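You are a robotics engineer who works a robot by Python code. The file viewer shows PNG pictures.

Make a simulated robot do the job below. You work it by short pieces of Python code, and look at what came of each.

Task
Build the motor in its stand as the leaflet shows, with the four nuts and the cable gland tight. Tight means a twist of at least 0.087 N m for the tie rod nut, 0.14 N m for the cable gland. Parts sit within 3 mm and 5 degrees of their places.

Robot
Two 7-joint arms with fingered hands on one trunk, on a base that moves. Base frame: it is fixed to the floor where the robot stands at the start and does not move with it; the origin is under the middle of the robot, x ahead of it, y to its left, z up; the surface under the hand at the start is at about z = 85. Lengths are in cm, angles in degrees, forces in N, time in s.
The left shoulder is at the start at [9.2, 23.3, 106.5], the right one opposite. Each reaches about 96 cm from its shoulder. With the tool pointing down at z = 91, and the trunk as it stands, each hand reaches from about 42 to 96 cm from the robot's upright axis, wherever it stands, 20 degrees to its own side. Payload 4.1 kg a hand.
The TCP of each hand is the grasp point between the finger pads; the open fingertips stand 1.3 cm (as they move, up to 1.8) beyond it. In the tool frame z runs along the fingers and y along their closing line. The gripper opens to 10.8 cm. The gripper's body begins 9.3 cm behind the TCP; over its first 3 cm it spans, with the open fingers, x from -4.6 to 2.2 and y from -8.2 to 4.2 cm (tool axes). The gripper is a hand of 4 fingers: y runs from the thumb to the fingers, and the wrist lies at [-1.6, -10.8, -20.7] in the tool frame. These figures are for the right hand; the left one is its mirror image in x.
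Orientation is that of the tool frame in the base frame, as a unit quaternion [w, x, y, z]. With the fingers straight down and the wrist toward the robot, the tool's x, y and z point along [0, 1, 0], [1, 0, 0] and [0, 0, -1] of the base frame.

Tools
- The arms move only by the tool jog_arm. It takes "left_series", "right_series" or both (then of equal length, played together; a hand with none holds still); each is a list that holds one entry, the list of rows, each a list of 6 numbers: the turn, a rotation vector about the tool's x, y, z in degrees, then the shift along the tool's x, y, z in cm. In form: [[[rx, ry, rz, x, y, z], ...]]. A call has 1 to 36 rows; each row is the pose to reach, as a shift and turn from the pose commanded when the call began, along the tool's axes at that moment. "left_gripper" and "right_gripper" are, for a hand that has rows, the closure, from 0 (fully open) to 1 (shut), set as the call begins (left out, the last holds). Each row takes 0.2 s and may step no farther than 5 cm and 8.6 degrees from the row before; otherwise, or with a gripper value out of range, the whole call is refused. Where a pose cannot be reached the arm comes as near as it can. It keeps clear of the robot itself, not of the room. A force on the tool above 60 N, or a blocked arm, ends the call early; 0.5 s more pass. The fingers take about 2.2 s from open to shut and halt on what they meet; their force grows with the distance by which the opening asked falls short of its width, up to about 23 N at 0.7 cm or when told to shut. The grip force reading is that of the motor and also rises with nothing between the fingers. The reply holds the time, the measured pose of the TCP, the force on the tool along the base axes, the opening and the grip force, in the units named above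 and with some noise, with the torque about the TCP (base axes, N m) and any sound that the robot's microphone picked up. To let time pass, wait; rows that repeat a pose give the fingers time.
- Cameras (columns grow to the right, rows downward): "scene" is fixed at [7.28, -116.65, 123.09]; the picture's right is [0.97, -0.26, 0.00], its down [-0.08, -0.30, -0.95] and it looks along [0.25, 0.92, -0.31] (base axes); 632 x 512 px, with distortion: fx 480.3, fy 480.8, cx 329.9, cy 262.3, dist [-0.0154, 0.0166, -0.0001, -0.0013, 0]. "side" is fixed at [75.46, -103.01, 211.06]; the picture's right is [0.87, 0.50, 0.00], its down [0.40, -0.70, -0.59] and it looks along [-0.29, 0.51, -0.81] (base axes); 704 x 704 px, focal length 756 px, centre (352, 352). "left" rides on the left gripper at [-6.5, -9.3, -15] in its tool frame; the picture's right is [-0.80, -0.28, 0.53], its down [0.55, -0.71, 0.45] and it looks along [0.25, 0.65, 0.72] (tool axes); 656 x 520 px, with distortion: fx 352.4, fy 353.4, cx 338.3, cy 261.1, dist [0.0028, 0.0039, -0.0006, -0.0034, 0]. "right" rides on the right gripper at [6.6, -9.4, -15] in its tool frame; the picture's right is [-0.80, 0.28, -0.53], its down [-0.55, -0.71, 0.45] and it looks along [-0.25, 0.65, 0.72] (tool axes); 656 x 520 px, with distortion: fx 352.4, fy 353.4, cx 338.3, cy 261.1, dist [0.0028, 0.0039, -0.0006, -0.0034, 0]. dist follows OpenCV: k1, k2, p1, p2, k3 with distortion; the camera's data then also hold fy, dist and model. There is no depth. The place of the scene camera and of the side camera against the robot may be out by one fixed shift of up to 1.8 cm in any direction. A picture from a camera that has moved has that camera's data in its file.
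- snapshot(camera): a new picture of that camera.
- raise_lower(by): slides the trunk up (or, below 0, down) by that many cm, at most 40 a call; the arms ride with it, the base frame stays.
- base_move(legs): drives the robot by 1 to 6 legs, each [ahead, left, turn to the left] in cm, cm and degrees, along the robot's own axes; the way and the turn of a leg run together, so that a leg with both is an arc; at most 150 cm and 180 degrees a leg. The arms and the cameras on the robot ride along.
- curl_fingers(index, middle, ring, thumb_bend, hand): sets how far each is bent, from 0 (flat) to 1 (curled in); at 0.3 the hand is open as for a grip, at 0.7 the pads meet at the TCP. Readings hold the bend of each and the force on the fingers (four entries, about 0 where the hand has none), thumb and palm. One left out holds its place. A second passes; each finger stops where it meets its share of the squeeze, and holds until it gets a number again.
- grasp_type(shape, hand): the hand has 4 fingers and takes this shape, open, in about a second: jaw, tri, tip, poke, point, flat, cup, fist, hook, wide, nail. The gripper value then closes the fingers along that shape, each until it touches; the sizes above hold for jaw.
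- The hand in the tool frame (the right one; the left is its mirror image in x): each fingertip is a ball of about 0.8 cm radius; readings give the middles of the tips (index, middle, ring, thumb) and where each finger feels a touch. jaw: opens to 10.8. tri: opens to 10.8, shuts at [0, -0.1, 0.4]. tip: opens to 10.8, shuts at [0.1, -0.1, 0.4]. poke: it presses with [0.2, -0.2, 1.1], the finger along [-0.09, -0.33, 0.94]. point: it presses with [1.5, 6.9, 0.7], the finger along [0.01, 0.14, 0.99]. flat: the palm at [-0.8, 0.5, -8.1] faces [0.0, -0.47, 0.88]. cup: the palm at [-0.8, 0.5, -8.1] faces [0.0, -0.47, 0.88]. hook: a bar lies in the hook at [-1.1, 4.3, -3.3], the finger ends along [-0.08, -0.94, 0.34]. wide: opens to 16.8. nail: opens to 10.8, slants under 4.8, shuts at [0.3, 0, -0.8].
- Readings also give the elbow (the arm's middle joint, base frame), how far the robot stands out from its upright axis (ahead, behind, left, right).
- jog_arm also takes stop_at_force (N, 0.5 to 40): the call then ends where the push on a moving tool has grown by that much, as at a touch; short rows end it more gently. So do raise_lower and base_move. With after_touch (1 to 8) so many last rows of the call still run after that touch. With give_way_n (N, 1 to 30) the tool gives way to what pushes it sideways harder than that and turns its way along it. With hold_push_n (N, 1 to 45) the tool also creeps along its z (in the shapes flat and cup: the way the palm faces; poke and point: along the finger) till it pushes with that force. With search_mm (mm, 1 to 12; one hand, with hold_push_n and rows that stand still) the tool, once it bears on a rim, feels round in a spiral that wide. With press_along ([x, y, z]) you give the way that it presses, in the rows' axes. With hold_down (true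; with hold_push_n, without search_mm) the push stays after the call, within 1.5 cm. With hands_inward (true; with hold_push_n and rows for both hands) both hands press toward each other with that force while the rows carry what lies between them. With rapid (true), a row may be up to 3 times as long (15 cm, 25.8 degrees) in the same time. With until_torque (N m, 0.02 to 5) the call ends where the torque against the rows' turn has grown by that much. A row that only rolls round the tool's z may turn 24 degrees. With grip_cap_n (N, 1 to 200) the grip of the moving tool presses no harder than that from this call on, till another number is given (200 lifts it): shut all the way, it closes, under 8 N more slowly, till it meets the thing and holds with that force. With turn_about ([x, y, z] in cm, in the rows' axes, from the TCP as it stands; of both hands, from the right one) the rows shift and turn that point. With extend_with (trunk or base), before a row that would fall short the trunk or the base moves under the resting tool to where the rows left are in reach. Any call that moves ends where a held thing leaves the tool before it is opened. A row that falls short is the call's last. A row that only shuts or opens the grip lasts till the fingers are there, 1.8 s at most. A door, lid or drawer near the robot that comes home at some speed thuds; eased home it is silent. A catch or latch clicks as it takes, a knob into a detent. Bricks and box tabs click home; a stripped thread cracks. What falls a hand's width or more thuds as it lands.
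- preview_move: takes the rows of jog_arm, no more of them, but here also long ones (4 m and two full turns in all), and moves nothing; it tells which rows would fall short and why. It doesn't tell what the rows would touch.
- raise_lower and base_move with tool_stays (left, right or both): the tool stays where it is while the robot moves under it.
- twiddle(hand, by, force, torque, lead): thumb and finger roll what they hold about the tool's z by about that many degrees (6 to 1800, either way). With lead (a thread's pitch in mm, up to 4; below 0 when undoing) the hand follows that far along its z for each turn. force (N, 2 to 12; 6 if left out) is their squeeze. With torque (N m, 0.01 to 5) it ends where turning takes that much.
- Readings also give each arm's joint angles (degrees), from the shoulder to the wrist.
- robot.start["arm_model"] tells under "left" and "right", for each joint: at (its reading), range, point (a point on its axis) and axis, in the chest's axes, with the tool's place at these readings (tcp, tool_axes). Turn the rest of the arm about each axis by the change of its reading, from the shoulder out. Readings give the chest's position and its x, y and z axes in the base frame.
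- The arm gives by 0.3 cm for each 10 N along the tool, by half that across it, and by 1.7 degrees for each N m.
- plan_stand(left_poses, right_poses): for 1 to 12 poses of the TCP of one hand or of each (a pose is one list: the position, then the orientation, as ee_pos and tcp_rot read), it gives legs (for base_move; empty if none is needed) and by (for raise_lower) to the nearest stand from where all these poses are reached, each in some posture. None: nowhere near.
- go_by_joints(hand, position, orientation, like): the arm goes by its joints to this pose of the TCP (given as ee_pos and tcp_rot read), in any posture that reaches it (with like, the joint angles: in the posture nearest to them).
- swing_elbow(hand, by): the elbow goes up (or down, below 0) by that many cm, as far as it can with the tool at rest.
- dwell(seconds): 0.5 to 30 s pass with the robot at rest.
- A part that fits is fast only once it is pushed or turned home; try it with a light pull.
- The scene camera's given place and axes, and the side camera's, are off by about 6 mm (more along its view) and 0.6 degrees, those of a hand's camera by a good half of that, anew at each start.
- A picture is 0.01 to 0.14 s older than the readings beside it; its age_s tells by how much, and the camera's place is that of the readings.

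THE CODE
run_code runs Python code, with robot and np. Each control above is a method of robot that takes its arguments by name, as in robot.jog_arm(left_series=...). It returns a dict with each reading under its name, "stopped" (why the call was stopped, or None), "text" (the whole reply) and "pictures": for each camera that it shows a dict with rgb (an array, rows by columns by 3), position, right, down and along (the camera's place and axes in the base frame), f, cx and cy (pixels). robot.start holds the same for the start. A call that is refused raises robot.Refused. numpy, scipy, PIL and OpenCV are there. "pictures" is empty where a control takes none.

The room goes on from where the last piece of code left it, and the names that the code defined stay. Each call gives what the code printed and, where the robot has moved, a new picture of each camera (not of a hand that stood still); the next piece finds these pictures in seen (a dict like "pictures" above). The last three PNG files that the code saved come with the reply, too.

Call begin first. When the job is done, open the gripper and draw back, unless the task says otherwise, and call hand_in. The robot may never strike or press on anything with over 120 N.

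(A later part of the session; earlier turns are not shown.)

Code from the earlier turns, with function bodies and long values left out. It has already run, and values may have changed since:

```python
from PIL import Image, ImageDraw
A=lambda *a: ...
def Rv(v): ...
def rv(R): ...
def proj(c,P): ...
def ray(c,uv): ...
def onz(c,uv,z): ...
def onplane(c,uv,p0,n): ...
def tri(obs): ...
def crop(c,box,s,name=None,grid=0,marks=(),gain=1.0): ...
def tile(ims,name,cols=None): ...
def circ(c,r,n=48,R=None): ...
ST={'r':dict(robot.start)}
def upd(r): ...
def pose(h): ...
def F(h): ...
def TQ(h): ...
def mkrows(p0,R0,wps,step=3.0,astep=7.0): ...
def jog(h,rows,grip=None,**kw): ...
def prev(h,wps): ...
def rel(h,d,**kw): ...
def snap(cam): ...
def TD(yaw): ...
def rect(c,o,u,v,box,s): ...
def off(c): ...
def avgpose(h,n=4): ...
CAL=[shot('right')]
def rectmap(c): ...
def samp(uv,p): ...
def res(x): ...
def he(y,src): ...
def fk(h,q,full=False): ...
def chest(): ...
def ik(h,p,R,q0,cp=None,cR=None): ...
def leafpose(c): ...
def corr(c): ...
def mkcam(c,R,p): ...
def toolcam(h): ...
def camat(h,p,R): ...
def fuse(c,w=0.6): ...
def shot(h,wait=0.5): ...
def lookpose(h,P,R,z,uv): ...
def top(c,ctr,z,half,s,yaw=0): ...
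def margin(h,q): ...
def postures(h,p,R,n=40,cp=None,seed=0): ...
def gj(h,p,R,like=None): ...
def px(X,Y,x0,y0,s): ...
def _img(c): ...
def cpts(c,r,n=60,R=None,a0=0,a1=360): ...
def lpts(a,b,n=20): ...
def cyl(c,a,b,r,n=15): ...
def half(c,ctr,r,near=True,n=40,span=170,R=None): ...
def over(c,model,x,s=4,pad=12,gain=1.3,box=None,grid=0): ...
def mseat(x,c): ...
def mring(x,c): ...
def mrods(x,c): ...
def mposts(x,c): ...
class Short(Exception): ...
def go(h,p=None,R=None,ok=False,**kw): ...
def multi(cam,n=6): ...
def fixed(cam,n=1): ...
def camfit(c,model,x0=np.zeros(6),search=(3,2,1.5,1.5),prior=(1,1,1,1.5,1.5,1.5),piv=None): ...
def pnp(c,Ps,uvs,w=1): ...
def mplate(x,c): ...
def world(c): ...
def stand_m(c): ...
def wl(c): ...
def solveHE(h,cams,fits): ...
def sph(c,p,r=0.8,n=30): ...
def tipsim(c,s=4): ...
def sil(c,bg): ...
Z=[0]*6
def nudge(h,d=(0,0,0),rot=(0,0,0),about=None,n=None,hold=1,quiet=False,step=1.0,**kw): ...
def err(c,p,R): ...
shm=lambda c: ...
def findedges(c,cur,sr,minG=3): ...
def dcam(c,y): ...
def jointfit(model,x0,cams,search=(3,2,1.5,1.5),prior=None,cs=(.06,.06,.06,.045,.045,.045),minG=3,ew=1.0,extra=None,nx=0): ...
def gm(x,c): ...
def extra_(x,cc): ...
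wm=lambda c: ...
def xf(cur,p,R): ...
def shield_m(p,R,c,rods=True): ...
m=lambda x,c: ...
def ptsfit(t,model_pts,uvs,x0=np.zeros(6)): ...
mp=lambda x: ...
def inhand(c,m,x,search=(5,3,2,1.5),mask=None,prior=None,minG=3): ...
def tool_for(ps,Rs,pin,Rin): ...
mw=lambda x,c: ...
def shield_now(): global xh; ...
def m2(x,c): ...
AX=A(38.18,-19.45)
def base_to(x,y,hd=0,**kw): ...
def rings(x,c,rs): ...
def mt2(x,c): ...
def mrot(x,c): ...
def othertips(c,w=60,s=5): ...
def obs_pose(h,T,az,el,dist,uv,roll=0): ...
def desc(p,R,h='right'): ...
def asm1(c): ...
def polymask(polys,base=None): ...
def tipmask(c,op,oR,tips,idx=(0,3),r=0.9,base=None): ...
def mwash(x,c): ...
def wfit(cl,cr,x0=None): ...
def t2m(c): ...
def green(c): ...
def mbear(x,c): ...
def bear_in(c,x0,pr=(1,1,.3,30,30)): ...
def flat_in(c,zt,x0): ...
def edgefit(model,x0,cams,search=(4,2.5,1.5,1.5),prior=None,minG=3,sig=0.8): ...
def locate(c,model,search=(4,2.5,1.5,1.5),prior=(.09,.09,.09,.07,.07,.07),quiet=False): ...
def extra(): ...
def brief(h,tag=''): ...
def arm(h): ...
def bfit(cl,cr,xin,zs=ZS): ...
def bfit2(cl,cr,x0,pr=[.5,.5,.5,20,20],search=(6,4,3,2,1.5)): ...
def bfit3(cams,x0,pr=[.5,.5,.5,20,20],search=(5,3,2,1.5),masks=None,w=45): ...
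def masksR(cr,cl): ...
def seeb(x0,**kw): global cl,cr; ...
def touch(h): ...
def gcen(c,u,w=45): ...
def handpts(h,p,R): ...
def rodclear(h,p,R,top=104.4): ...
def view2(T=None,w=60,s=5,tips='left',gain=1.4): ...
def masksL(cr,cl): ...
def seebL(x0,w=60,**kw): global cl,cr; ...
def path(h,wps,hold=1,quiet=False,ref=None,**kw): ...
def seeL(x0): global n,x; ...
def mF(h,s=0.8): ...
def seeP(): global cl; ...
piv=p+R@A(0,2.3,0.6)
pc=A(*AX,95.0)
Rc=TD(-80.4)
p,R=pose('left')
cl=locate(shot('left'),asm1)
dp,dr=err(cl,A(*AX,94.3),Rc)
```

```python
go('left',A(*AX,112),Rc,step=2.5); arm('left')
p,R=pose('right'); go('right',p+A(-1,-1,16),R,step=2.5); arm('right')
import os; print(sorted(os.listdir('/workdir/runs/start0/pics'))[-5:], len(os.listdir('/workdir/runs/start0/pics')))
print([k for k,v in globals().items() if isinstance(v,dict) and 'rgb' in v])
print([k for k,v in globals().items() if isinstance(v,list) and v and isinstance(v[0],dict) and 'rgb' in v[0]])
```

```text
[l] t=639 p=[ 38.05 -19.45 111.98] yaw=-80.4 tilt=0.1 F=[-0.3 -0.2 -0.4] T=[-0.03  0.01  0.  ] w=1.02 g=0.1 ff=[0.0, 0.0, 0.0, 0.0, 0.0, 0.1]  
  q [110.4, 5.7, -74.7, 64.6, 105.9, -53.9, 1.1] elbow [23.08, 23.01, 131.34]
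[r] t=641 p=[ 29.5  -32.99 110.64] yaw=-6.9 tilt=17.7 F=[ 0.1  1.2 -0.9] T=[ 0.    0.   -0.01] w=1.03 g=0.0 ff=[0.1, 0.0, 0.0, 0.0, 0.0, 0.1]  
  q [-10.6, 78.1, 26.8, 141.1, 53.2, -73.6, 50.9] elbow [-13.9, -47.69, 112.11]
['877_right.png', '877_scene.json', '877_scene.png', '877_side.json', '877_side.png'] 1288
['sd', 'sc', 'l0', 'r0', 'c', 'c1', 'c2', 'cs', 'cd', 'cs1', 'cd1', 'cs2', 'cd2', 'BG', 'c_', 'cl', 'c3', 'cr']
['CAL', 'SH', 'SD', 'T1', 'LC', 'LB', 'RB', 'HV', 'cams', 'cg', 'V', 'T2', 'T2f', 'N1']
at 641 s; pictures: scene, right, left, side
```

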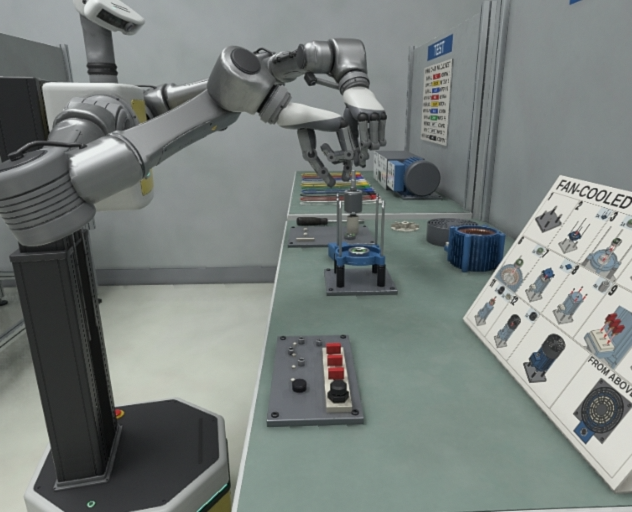

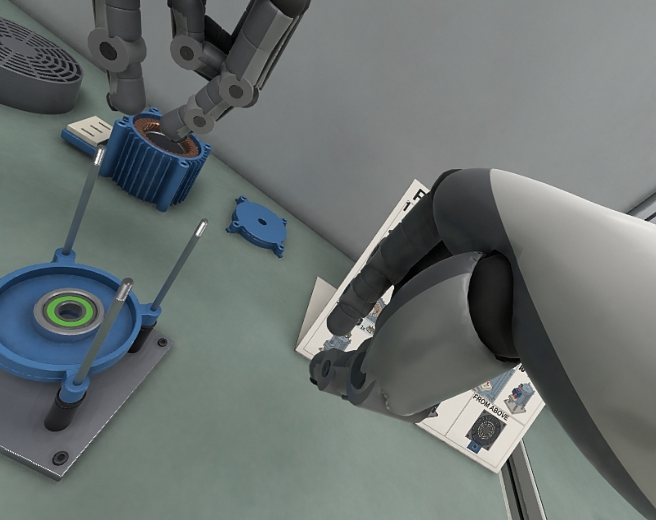

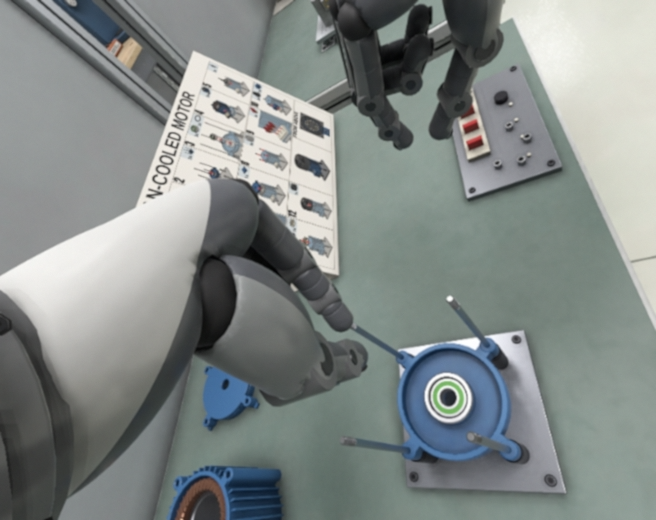

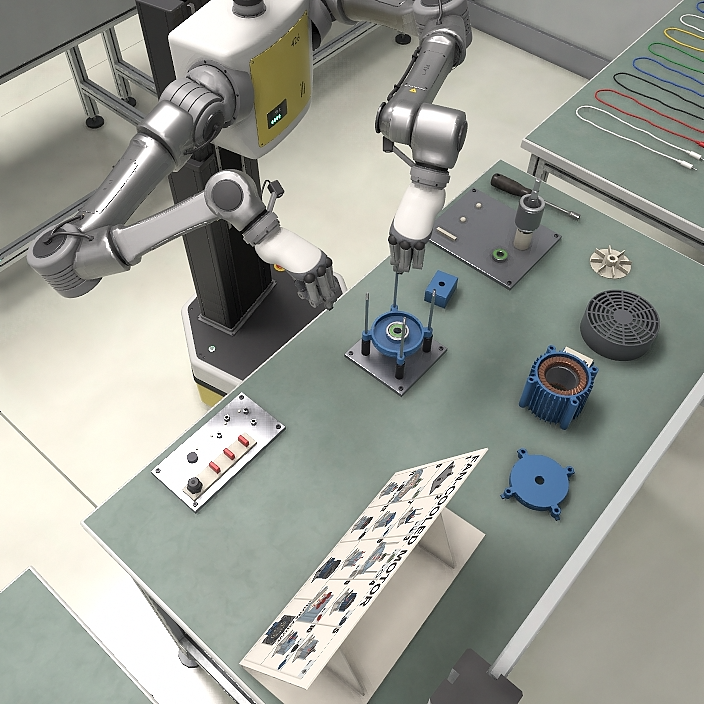

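```python
ims=[]
for nm in ('CAL','SH','SD','T1','LC','LB','RB','HV','cg','V','T2','N1'):
    for i,c in enumerate(globals()[nm]):
        im=Image.fromarray(c['rgb']).resize((164,130)); ImageDraw.Draw(im).text((2,2),f'{nm}{i}',fill=(255,255,0)); ims.append(im)
print(len(ims)); tile(ims,'a.png',cols=9)
```

```text
79
at 641 s; pictures: a.png
```

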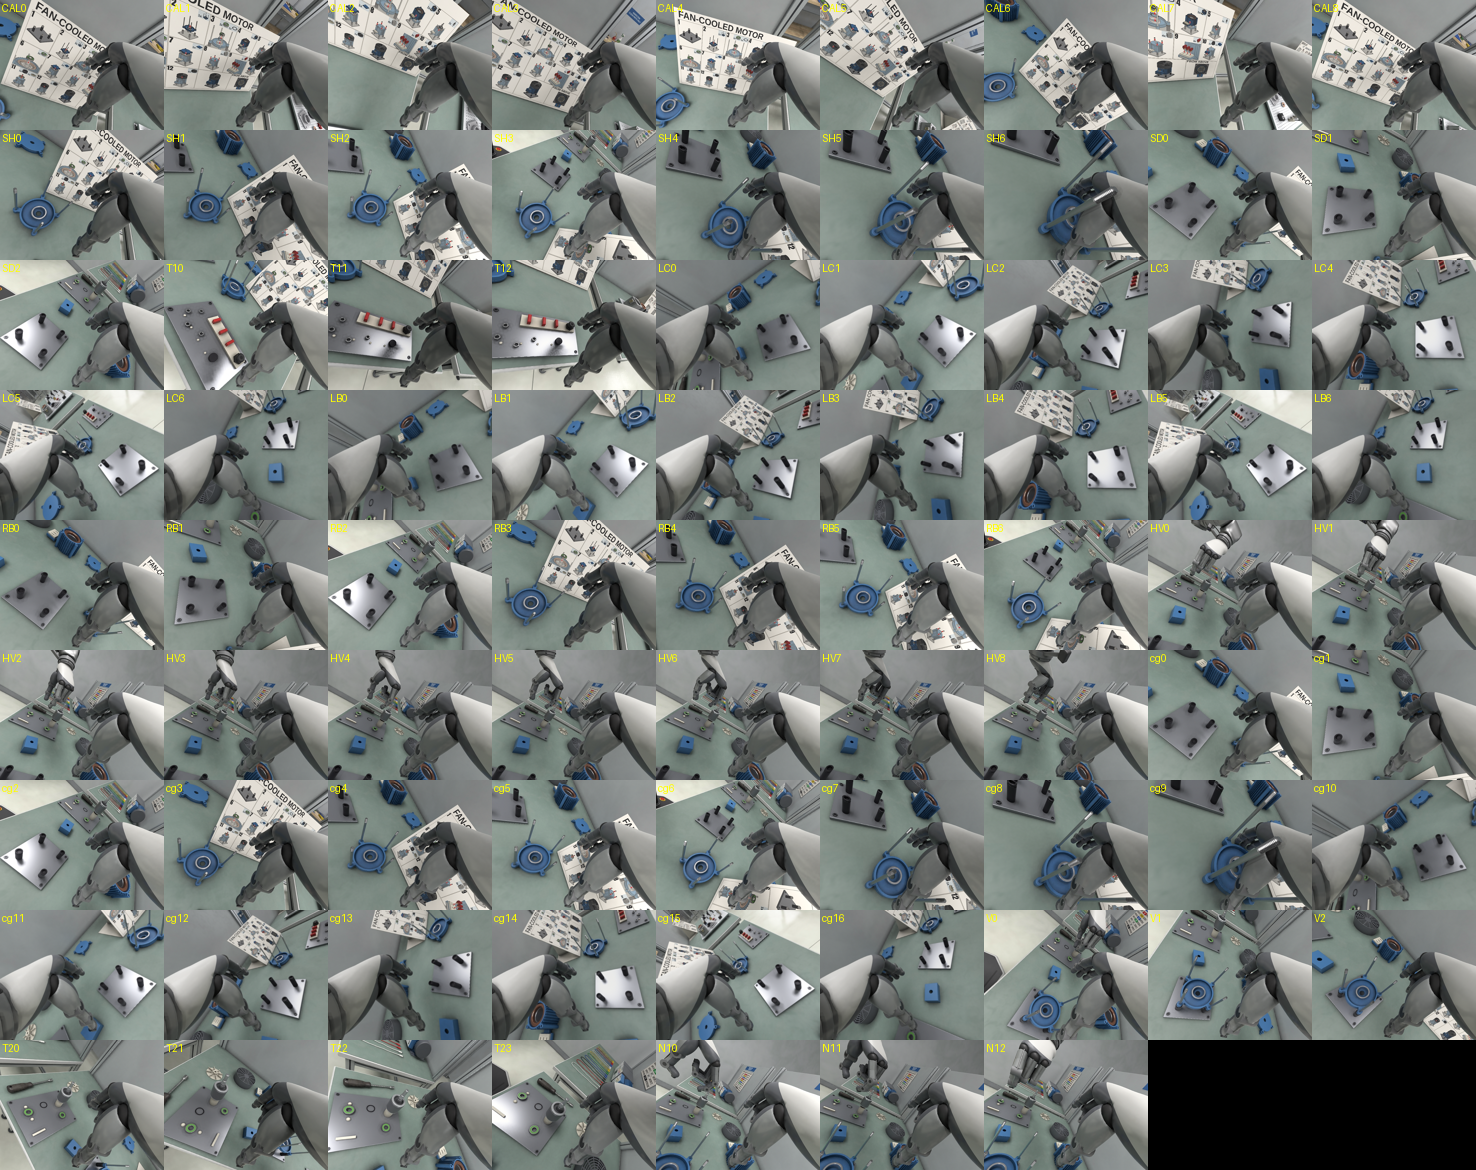

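```python
crop(CAL[7],(0,0,360,360),3.6,'a.png'); crop(CAL[1],(0,30,420,380),3.4,'b.png'); crop(CAL[4],(90,60,450,350),4,'c.png')
```

```text
at 641 s; pictures: a.png, b.png, c.png
```

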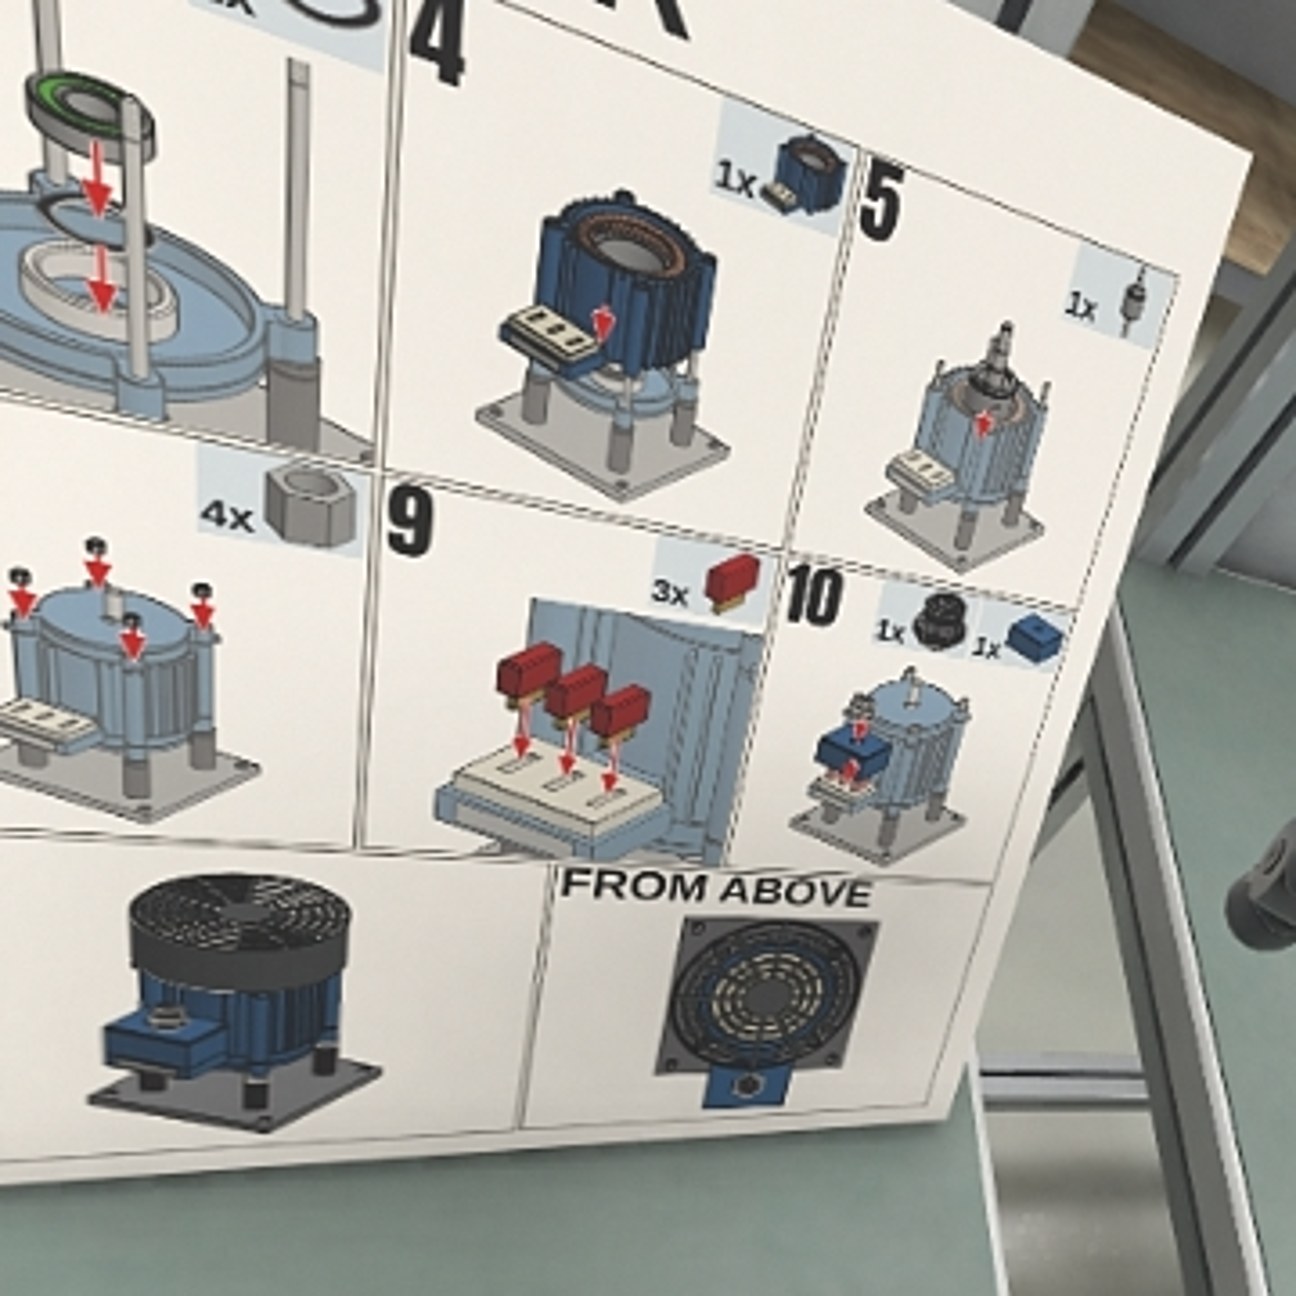

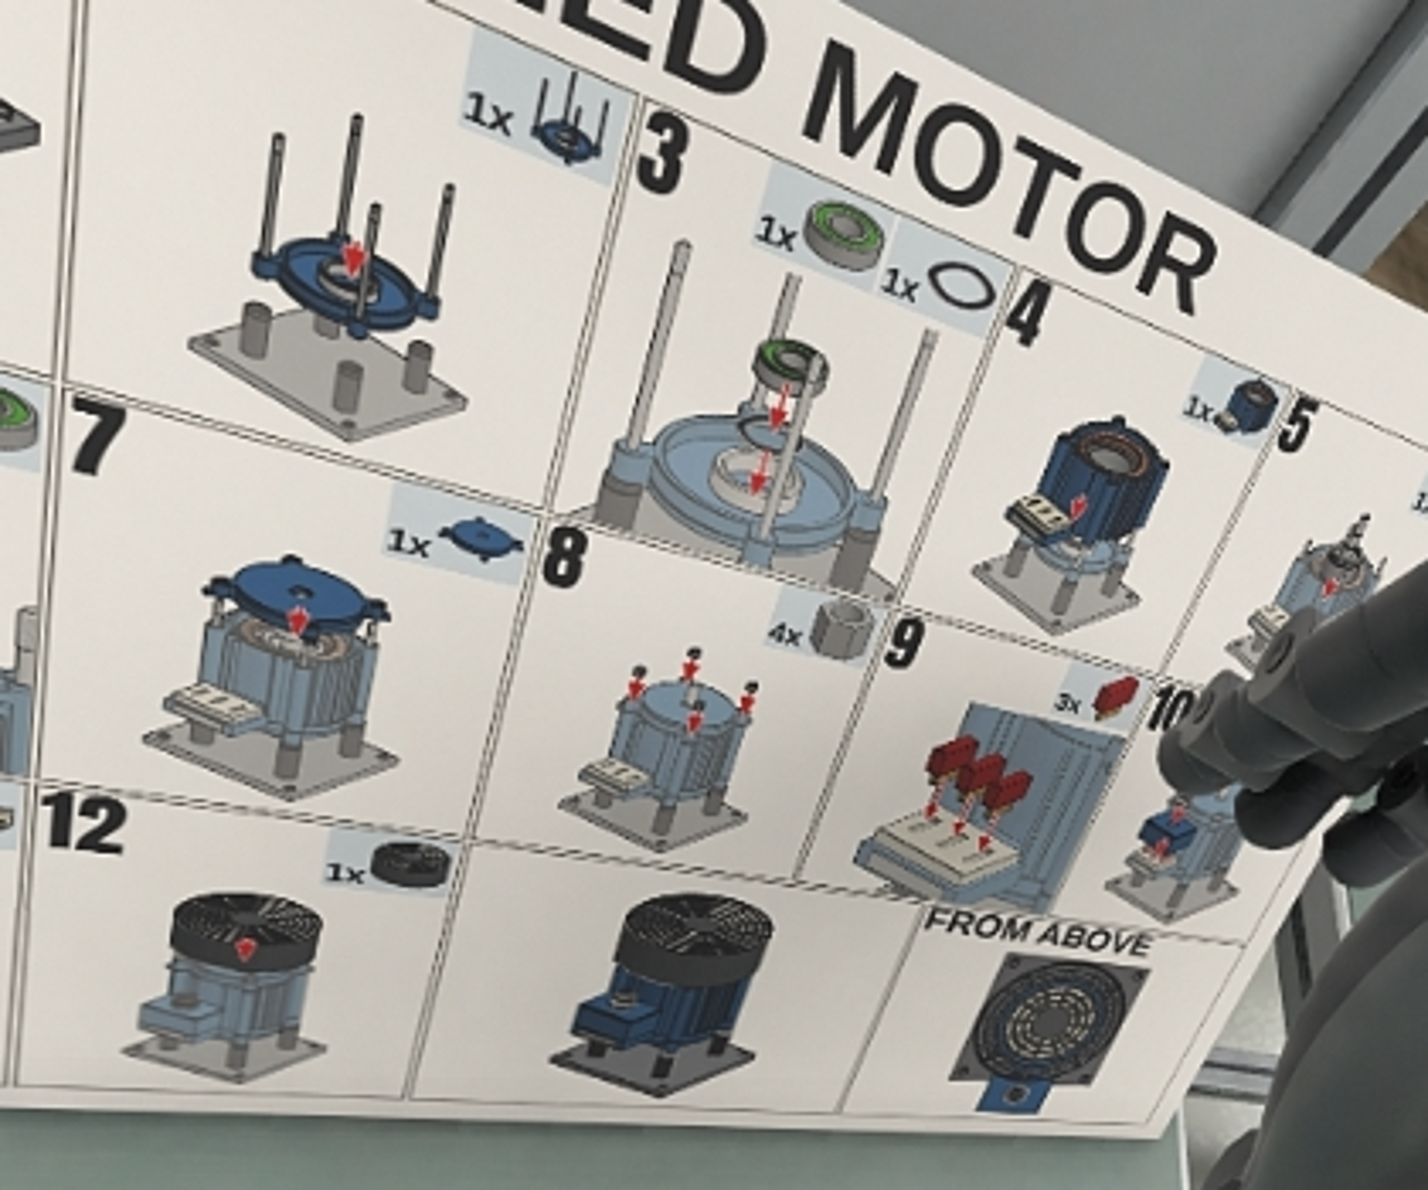

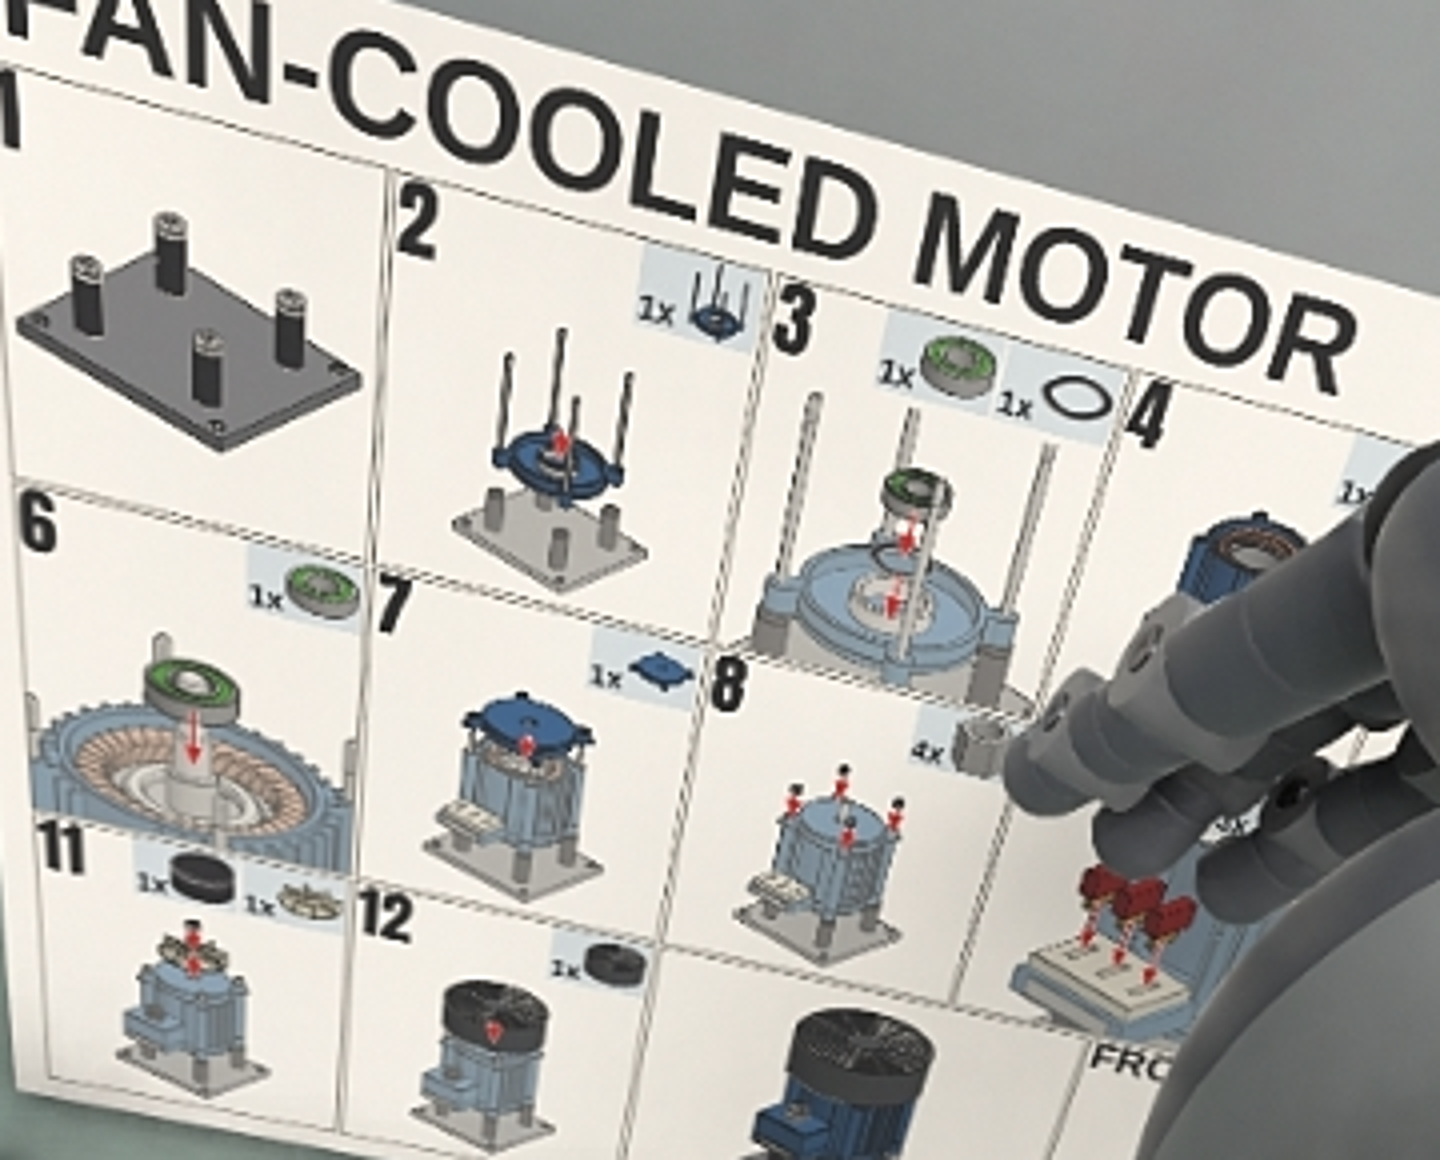

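```python
print(ST['r']['stands out'] if 'stands out' in ST['r'] else [k for k in ST['r']]); print(ST['r']['text'][-900:])
go('left',A(36,-2,120),TD(-50),via=[(A(*AX,118),Rc)],step=3); arm('left')
go('right',A(29,-22,120),TD(15),step=3); arm('right')
```

```text
[63.5, 28.9, 31.3, 69.9]
.3, 5.9, -74.7, 64.9, 105.8, -53.7, 1.3]
left_elbow: [23.1, 22.93, 131.34]
right_ee_pos: [29.5, -32.99, 110.64]
right_tcp_rot: [0.116, 0.739, 0.655, 0.101]
right_wrist_force: [0.1, 1.2, -0.9]
right_torque: [0.0, 0.0, -0.01]
right_gripper_width: 1.03
right_grip_force: 0.0
right_shape: tip
right_bend: [0.65, 0.93, 0.95, 0.67]
right_finger forces: [0.1, 0.0, 0.0, 0.0, 0.0, 0.1]
right_fingertips: [[0.12, 1.27, 0.46], [-0.95, -0.42, -5.09], [-2.71, -0.81, -5.99], [-0.03, -1.36, 0.32]]
right_joint angles: [-10.6, 78.1, 26.8, 141.1, 53.2, -73.6, 50.9]
right_elbow: [-13.9, -47.69, 112.11]
right joints allow a turn about the tool's z of: [110.0, -230.0]
trunk travel left (down, up): [-69.4, 24.6]
robot x, y, heading: [-20.25, 14.04, 0.1]
stands out: [63.5, 28.9, 31.3, 69.9]
chest position: [-19.84, 13.66, 118.51]
chest axes: [[1.0, 0.0023, -0.0033], [-0.0023, 1.0, 0.0029], [0.0033, -0.0028, 1.0]]
[l] t=644 p=[ 35.99  -1.99 120.13] yaw=-49.8 tilt=0.2 F=[-0.3  0.3 -0.6] T=[-0.01 -0.01  0.  ] w=1.02 g=0.0 ff=[0.0, 0.0, 0.0, 0.0, 0.0, 0.0]  
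  q [121.3, 36.5, -86.8, 105.2, 93.4, -50.7, 51.6] elbow [20.34, 40.38, 143.6]
[r] t=646 p=[ 28.69 -21.83 119.89] yaw=15.0 tilt=0.2 F=[-0.8  0.   0.1] T=[0.02 0.01 0.01] w=1.03 g=0.1 ff=[0.1, 0.2, 0.1, 0.0, 0.0, 0.0]  
  q [7.3, 115.4, 18.1, 131.8, 103.7, -59.7, 37.7] elbow [-10.92, -43.9, 136.64]
at 646 s; pictures: scene, right, left, side
```

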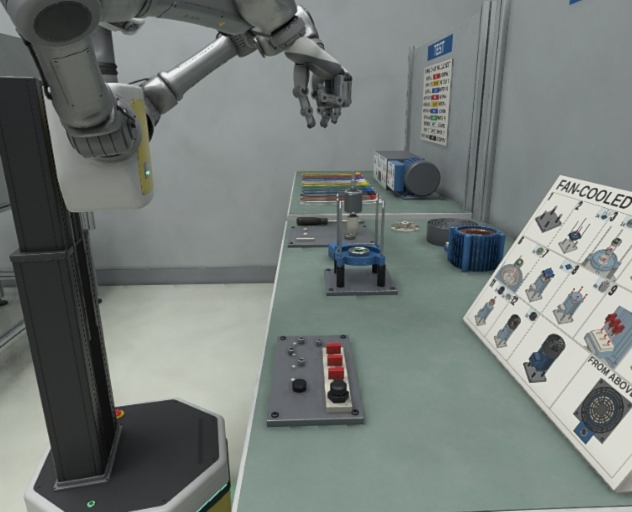

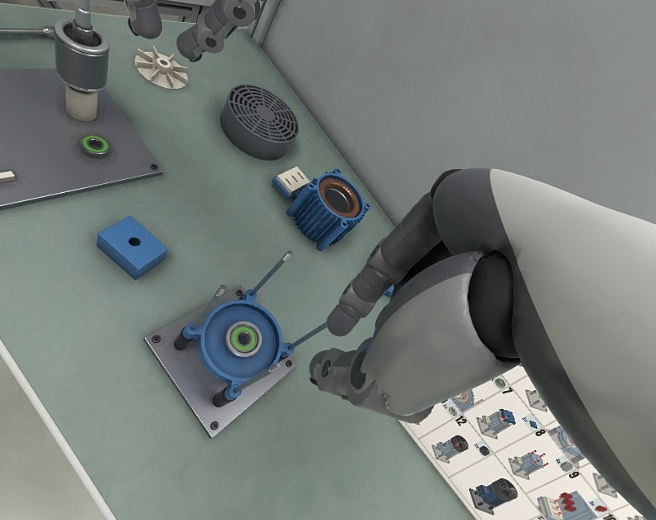

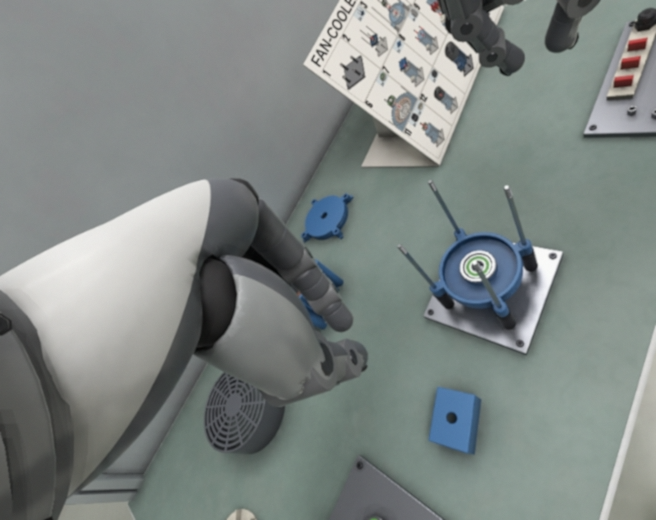

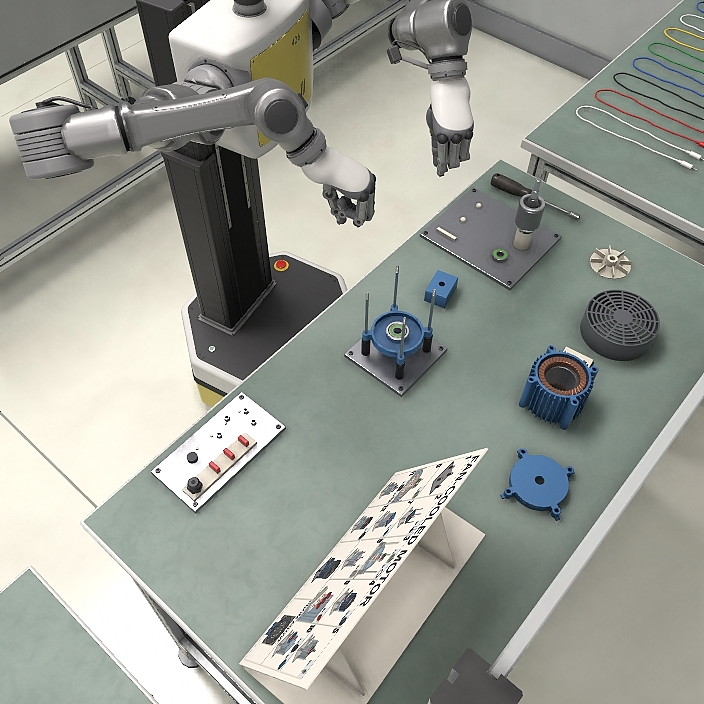

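```python
base_to(1,10,0); brief('left'); brief('right')
PS=A(71,-13,93)
for h,yaws,uv in (('right',(-10,15,50),(190,260)),('left',(-100,-60,-25),(470,260))):
    for yw in yaws:
        R=TD(yw); p=lookpose(h,PS,R,108,uv); print(h,yw,p,prev(h,[(p,R)])[:150])
```

```text
base [0.82, 10.22, -0.1] None 
[l] t=648 p=[ 57.36  -6.35 120.05] yaw=-49.9 tilt=0.3 F=[-0.9  0.5  0.6] T=[-0.01 -0.02  0.04] w=1.02 g=0.1 ff=[0.0, 0.0, 0.0, 0.1, 0.0, 0.0]  
[r] t=648 p=[ 49.92 -25.83 119.88] yaw=14.8 tilt=0.2 F=[-0.1  0.4 -0.4] T=[-0.03 -0.01 -0.03] w=1.03 g=0.1 ff=[0.1, 0.0, 0.0, 0.0, 0.0, 0.1]  
right -10 [ 61.3  -20.85 108.  ] every row is in reach
right fingertips at the last pose, as now bent (base frame): [[62.5, -21.2, 107.6], [60.6, -21.9, 113.1], [59.9, -23.6, 114.0], 
right 15 [ 65.52 -24.21 108.  ] every row is in reach
right fingertips at the last pose, as now bent (base frame): [[66.6, -24.0, 107.6], [65.2, -25.4, 113.1], [65.3, -27.3, 114.0], 
right 50 [ 72.95 -25.33 108.  ] right hand would fall short: row 2 (row 2: joint 1, 2 at its end (1 is at the shoulder); short by 2.5 cm and 3.0 degrees; another posture of the arm r
left -100 [ 81.14  -5.95 108.  ] left hand would fall short: row 3 (row 3: the arm is stretched; short by 6.3 cm and 11.0 degrees; no clear posture reaches the last pose from here; it
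left -60 [ 74.24  -1.08 108.  ] every row is in reach
left fingertips at the last pose, as now bent (base frame): [[74.6, -2.1, 107.6], [74.8, -0.2, 113.1], [76.0, 1.0, 114.0], [73.4
left -25 [ 66.82  -1.38 108.  ] every row is in reach
left fingertips at the last pose, as now bent (base frame): [[67.7, -1.9, 107.6], [66.7, -0.2, 113.1], [67.1, 1.5, 114.0], [65.5
at 648 s; pictures: scene, right, left, side
```

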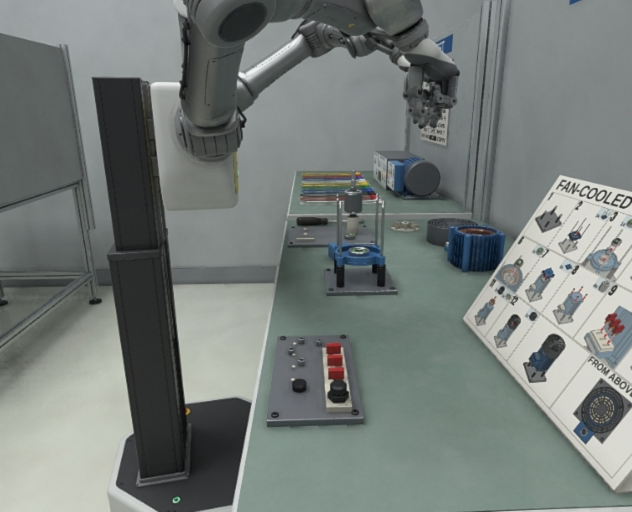

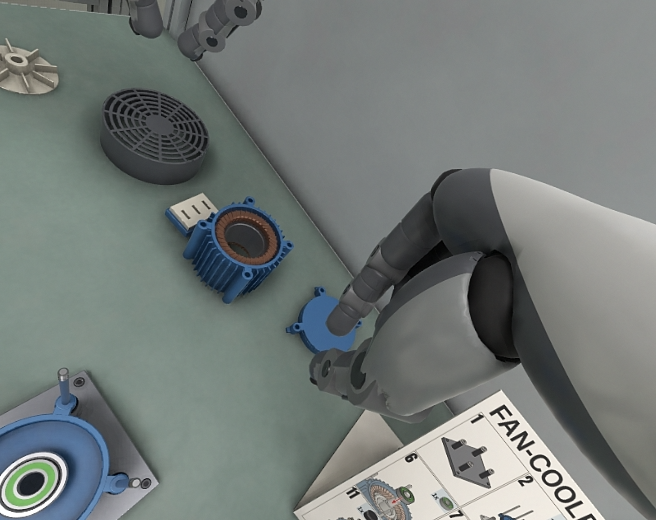

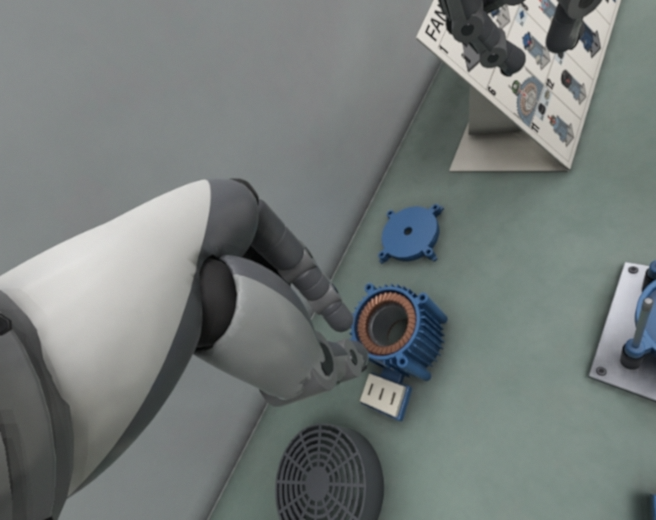

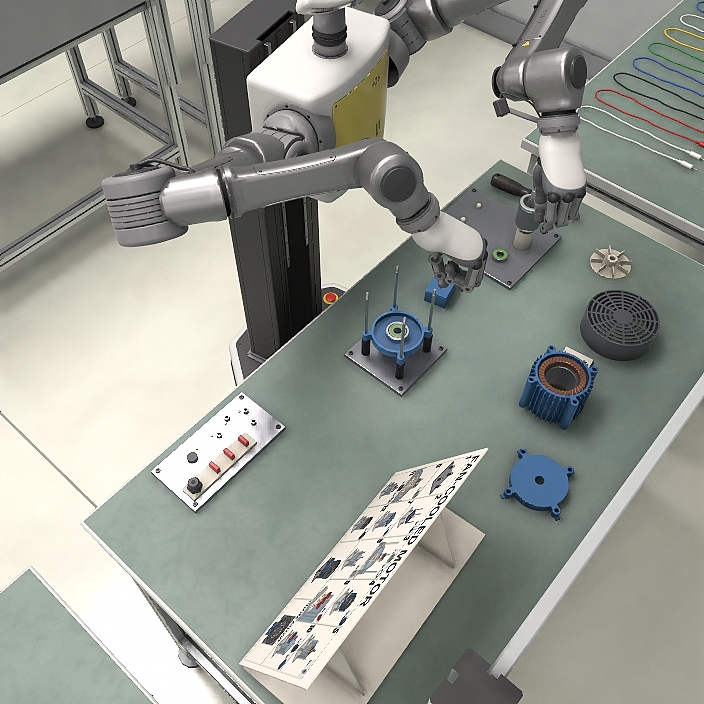

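```python
SV=[shot('right'),shot('left',0)]
go('left',A(60,12,120),TD(-50))
for yw,z in ((-10,108),(15,104)):
    R=TD(yw); go('right',lookpose('right',PS,R,z,(190,260)),R); SV.append(shot('right')); arm('right')
go('right',A(54,-28,116),TD(15))
for yw,z in ((-60,108),(-25,104)):
    R=TD(yw); go('left',lookpose('left',PS,R,z,(480,260)),R); SV.append(shot('left')); arm('left')
ims=[]
for c in SV[2:]:
    u=proj(c,A(71,-11,90)); ims.append(crop(c,(*(u-130),*(u+130)),3,grid=20,gain=1.3))
tile(ims[:2],'a.png'); tile(ims[2:],'b.png')
```

```text
[l] t=650 p=[ 59.96  12.01 119.86] yaw=-49.9 tilt=0.3 F=[-0.6  0.7 -1.1] T=[0.01 0.02 0.01] w=1.02 g=0.0 ff=[0.0, 0.1, 0.0, 0.0, 0.0, 0.0]  
[r] t=653 p=[ 61.44 -21.16 108.04] yaw=-9.8 tilt=0.2 F=[-0.4 -0.9  0.9] T=[-0.02 -0.02  0.03] w=1.04 g=0.2 ff=[0.1, 0.0, 0.0, 0.0, 0.0, 0.1]  
  q [-44.2, 140.9, 39.2, 123.9, 70.2, -44.6, 89.3] elbow [23.99, -38.7, 142.29]
[r] t=655 p=[ 67.69 -23.14 103.87] yaw=14.6 tilt=0.2 F=[-0.4  0.  -0.6] T=[-0.02  0.01  0.  ] w=1.04 g=0.1 ff=[0.0, 0.0, 0.1, 0.0, 0.0, 0.0]  
  q [-54.6, 145.1, 39.6, 107.9, 86.0, -21.8, 48.9] elbow [28.1, -37.78, 140.12]
[r] t=658 p=[ 53.92 -28.   115.89] yaw=15.1 tilt=0.2 F=[ 0.   0.8 -0.2] T=[-0.01  0.   -0.03] w=1.04 g=0.1 ff=[0.0, 0.0, 0.0, 0.0, 0.0, 0.0]  
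[l] t=660 p=[ 75.19  -1.42 108.07] yaw=-60.0 tilt=0.1 F=[0.5 0.3 0.4] T=[ 0.01 -0.03  0.01] w=1.02 g=0.2 ff=[0.1, 0.0, 0.0, 0.0, 0.0, 0.0]  
  q [101.5, 27.7, -83.3, 72.2, 102.8, -49.2, 4.8] elbow [47.27, 34.36, 130.2]
[l] t=662 p=[ 69.58  -2.43 104.15] yaw=-24.7 tilt=0.7 F=[-0.8 -0.8  0.8] T=[ 0.06 -0.02  0.03] w=1.02 g=0.0 ff=[0.0, 0.0, 0.0, 0.0, 0.0, 0.0]  
  q [109.1, 29.3, -101.5, 95.4, 70.2, -48.0, 78.1] elbow [46.14, 34.2, 134.55]
at 662 s; pictures: scene, right, left, side, a.png, b.png
```

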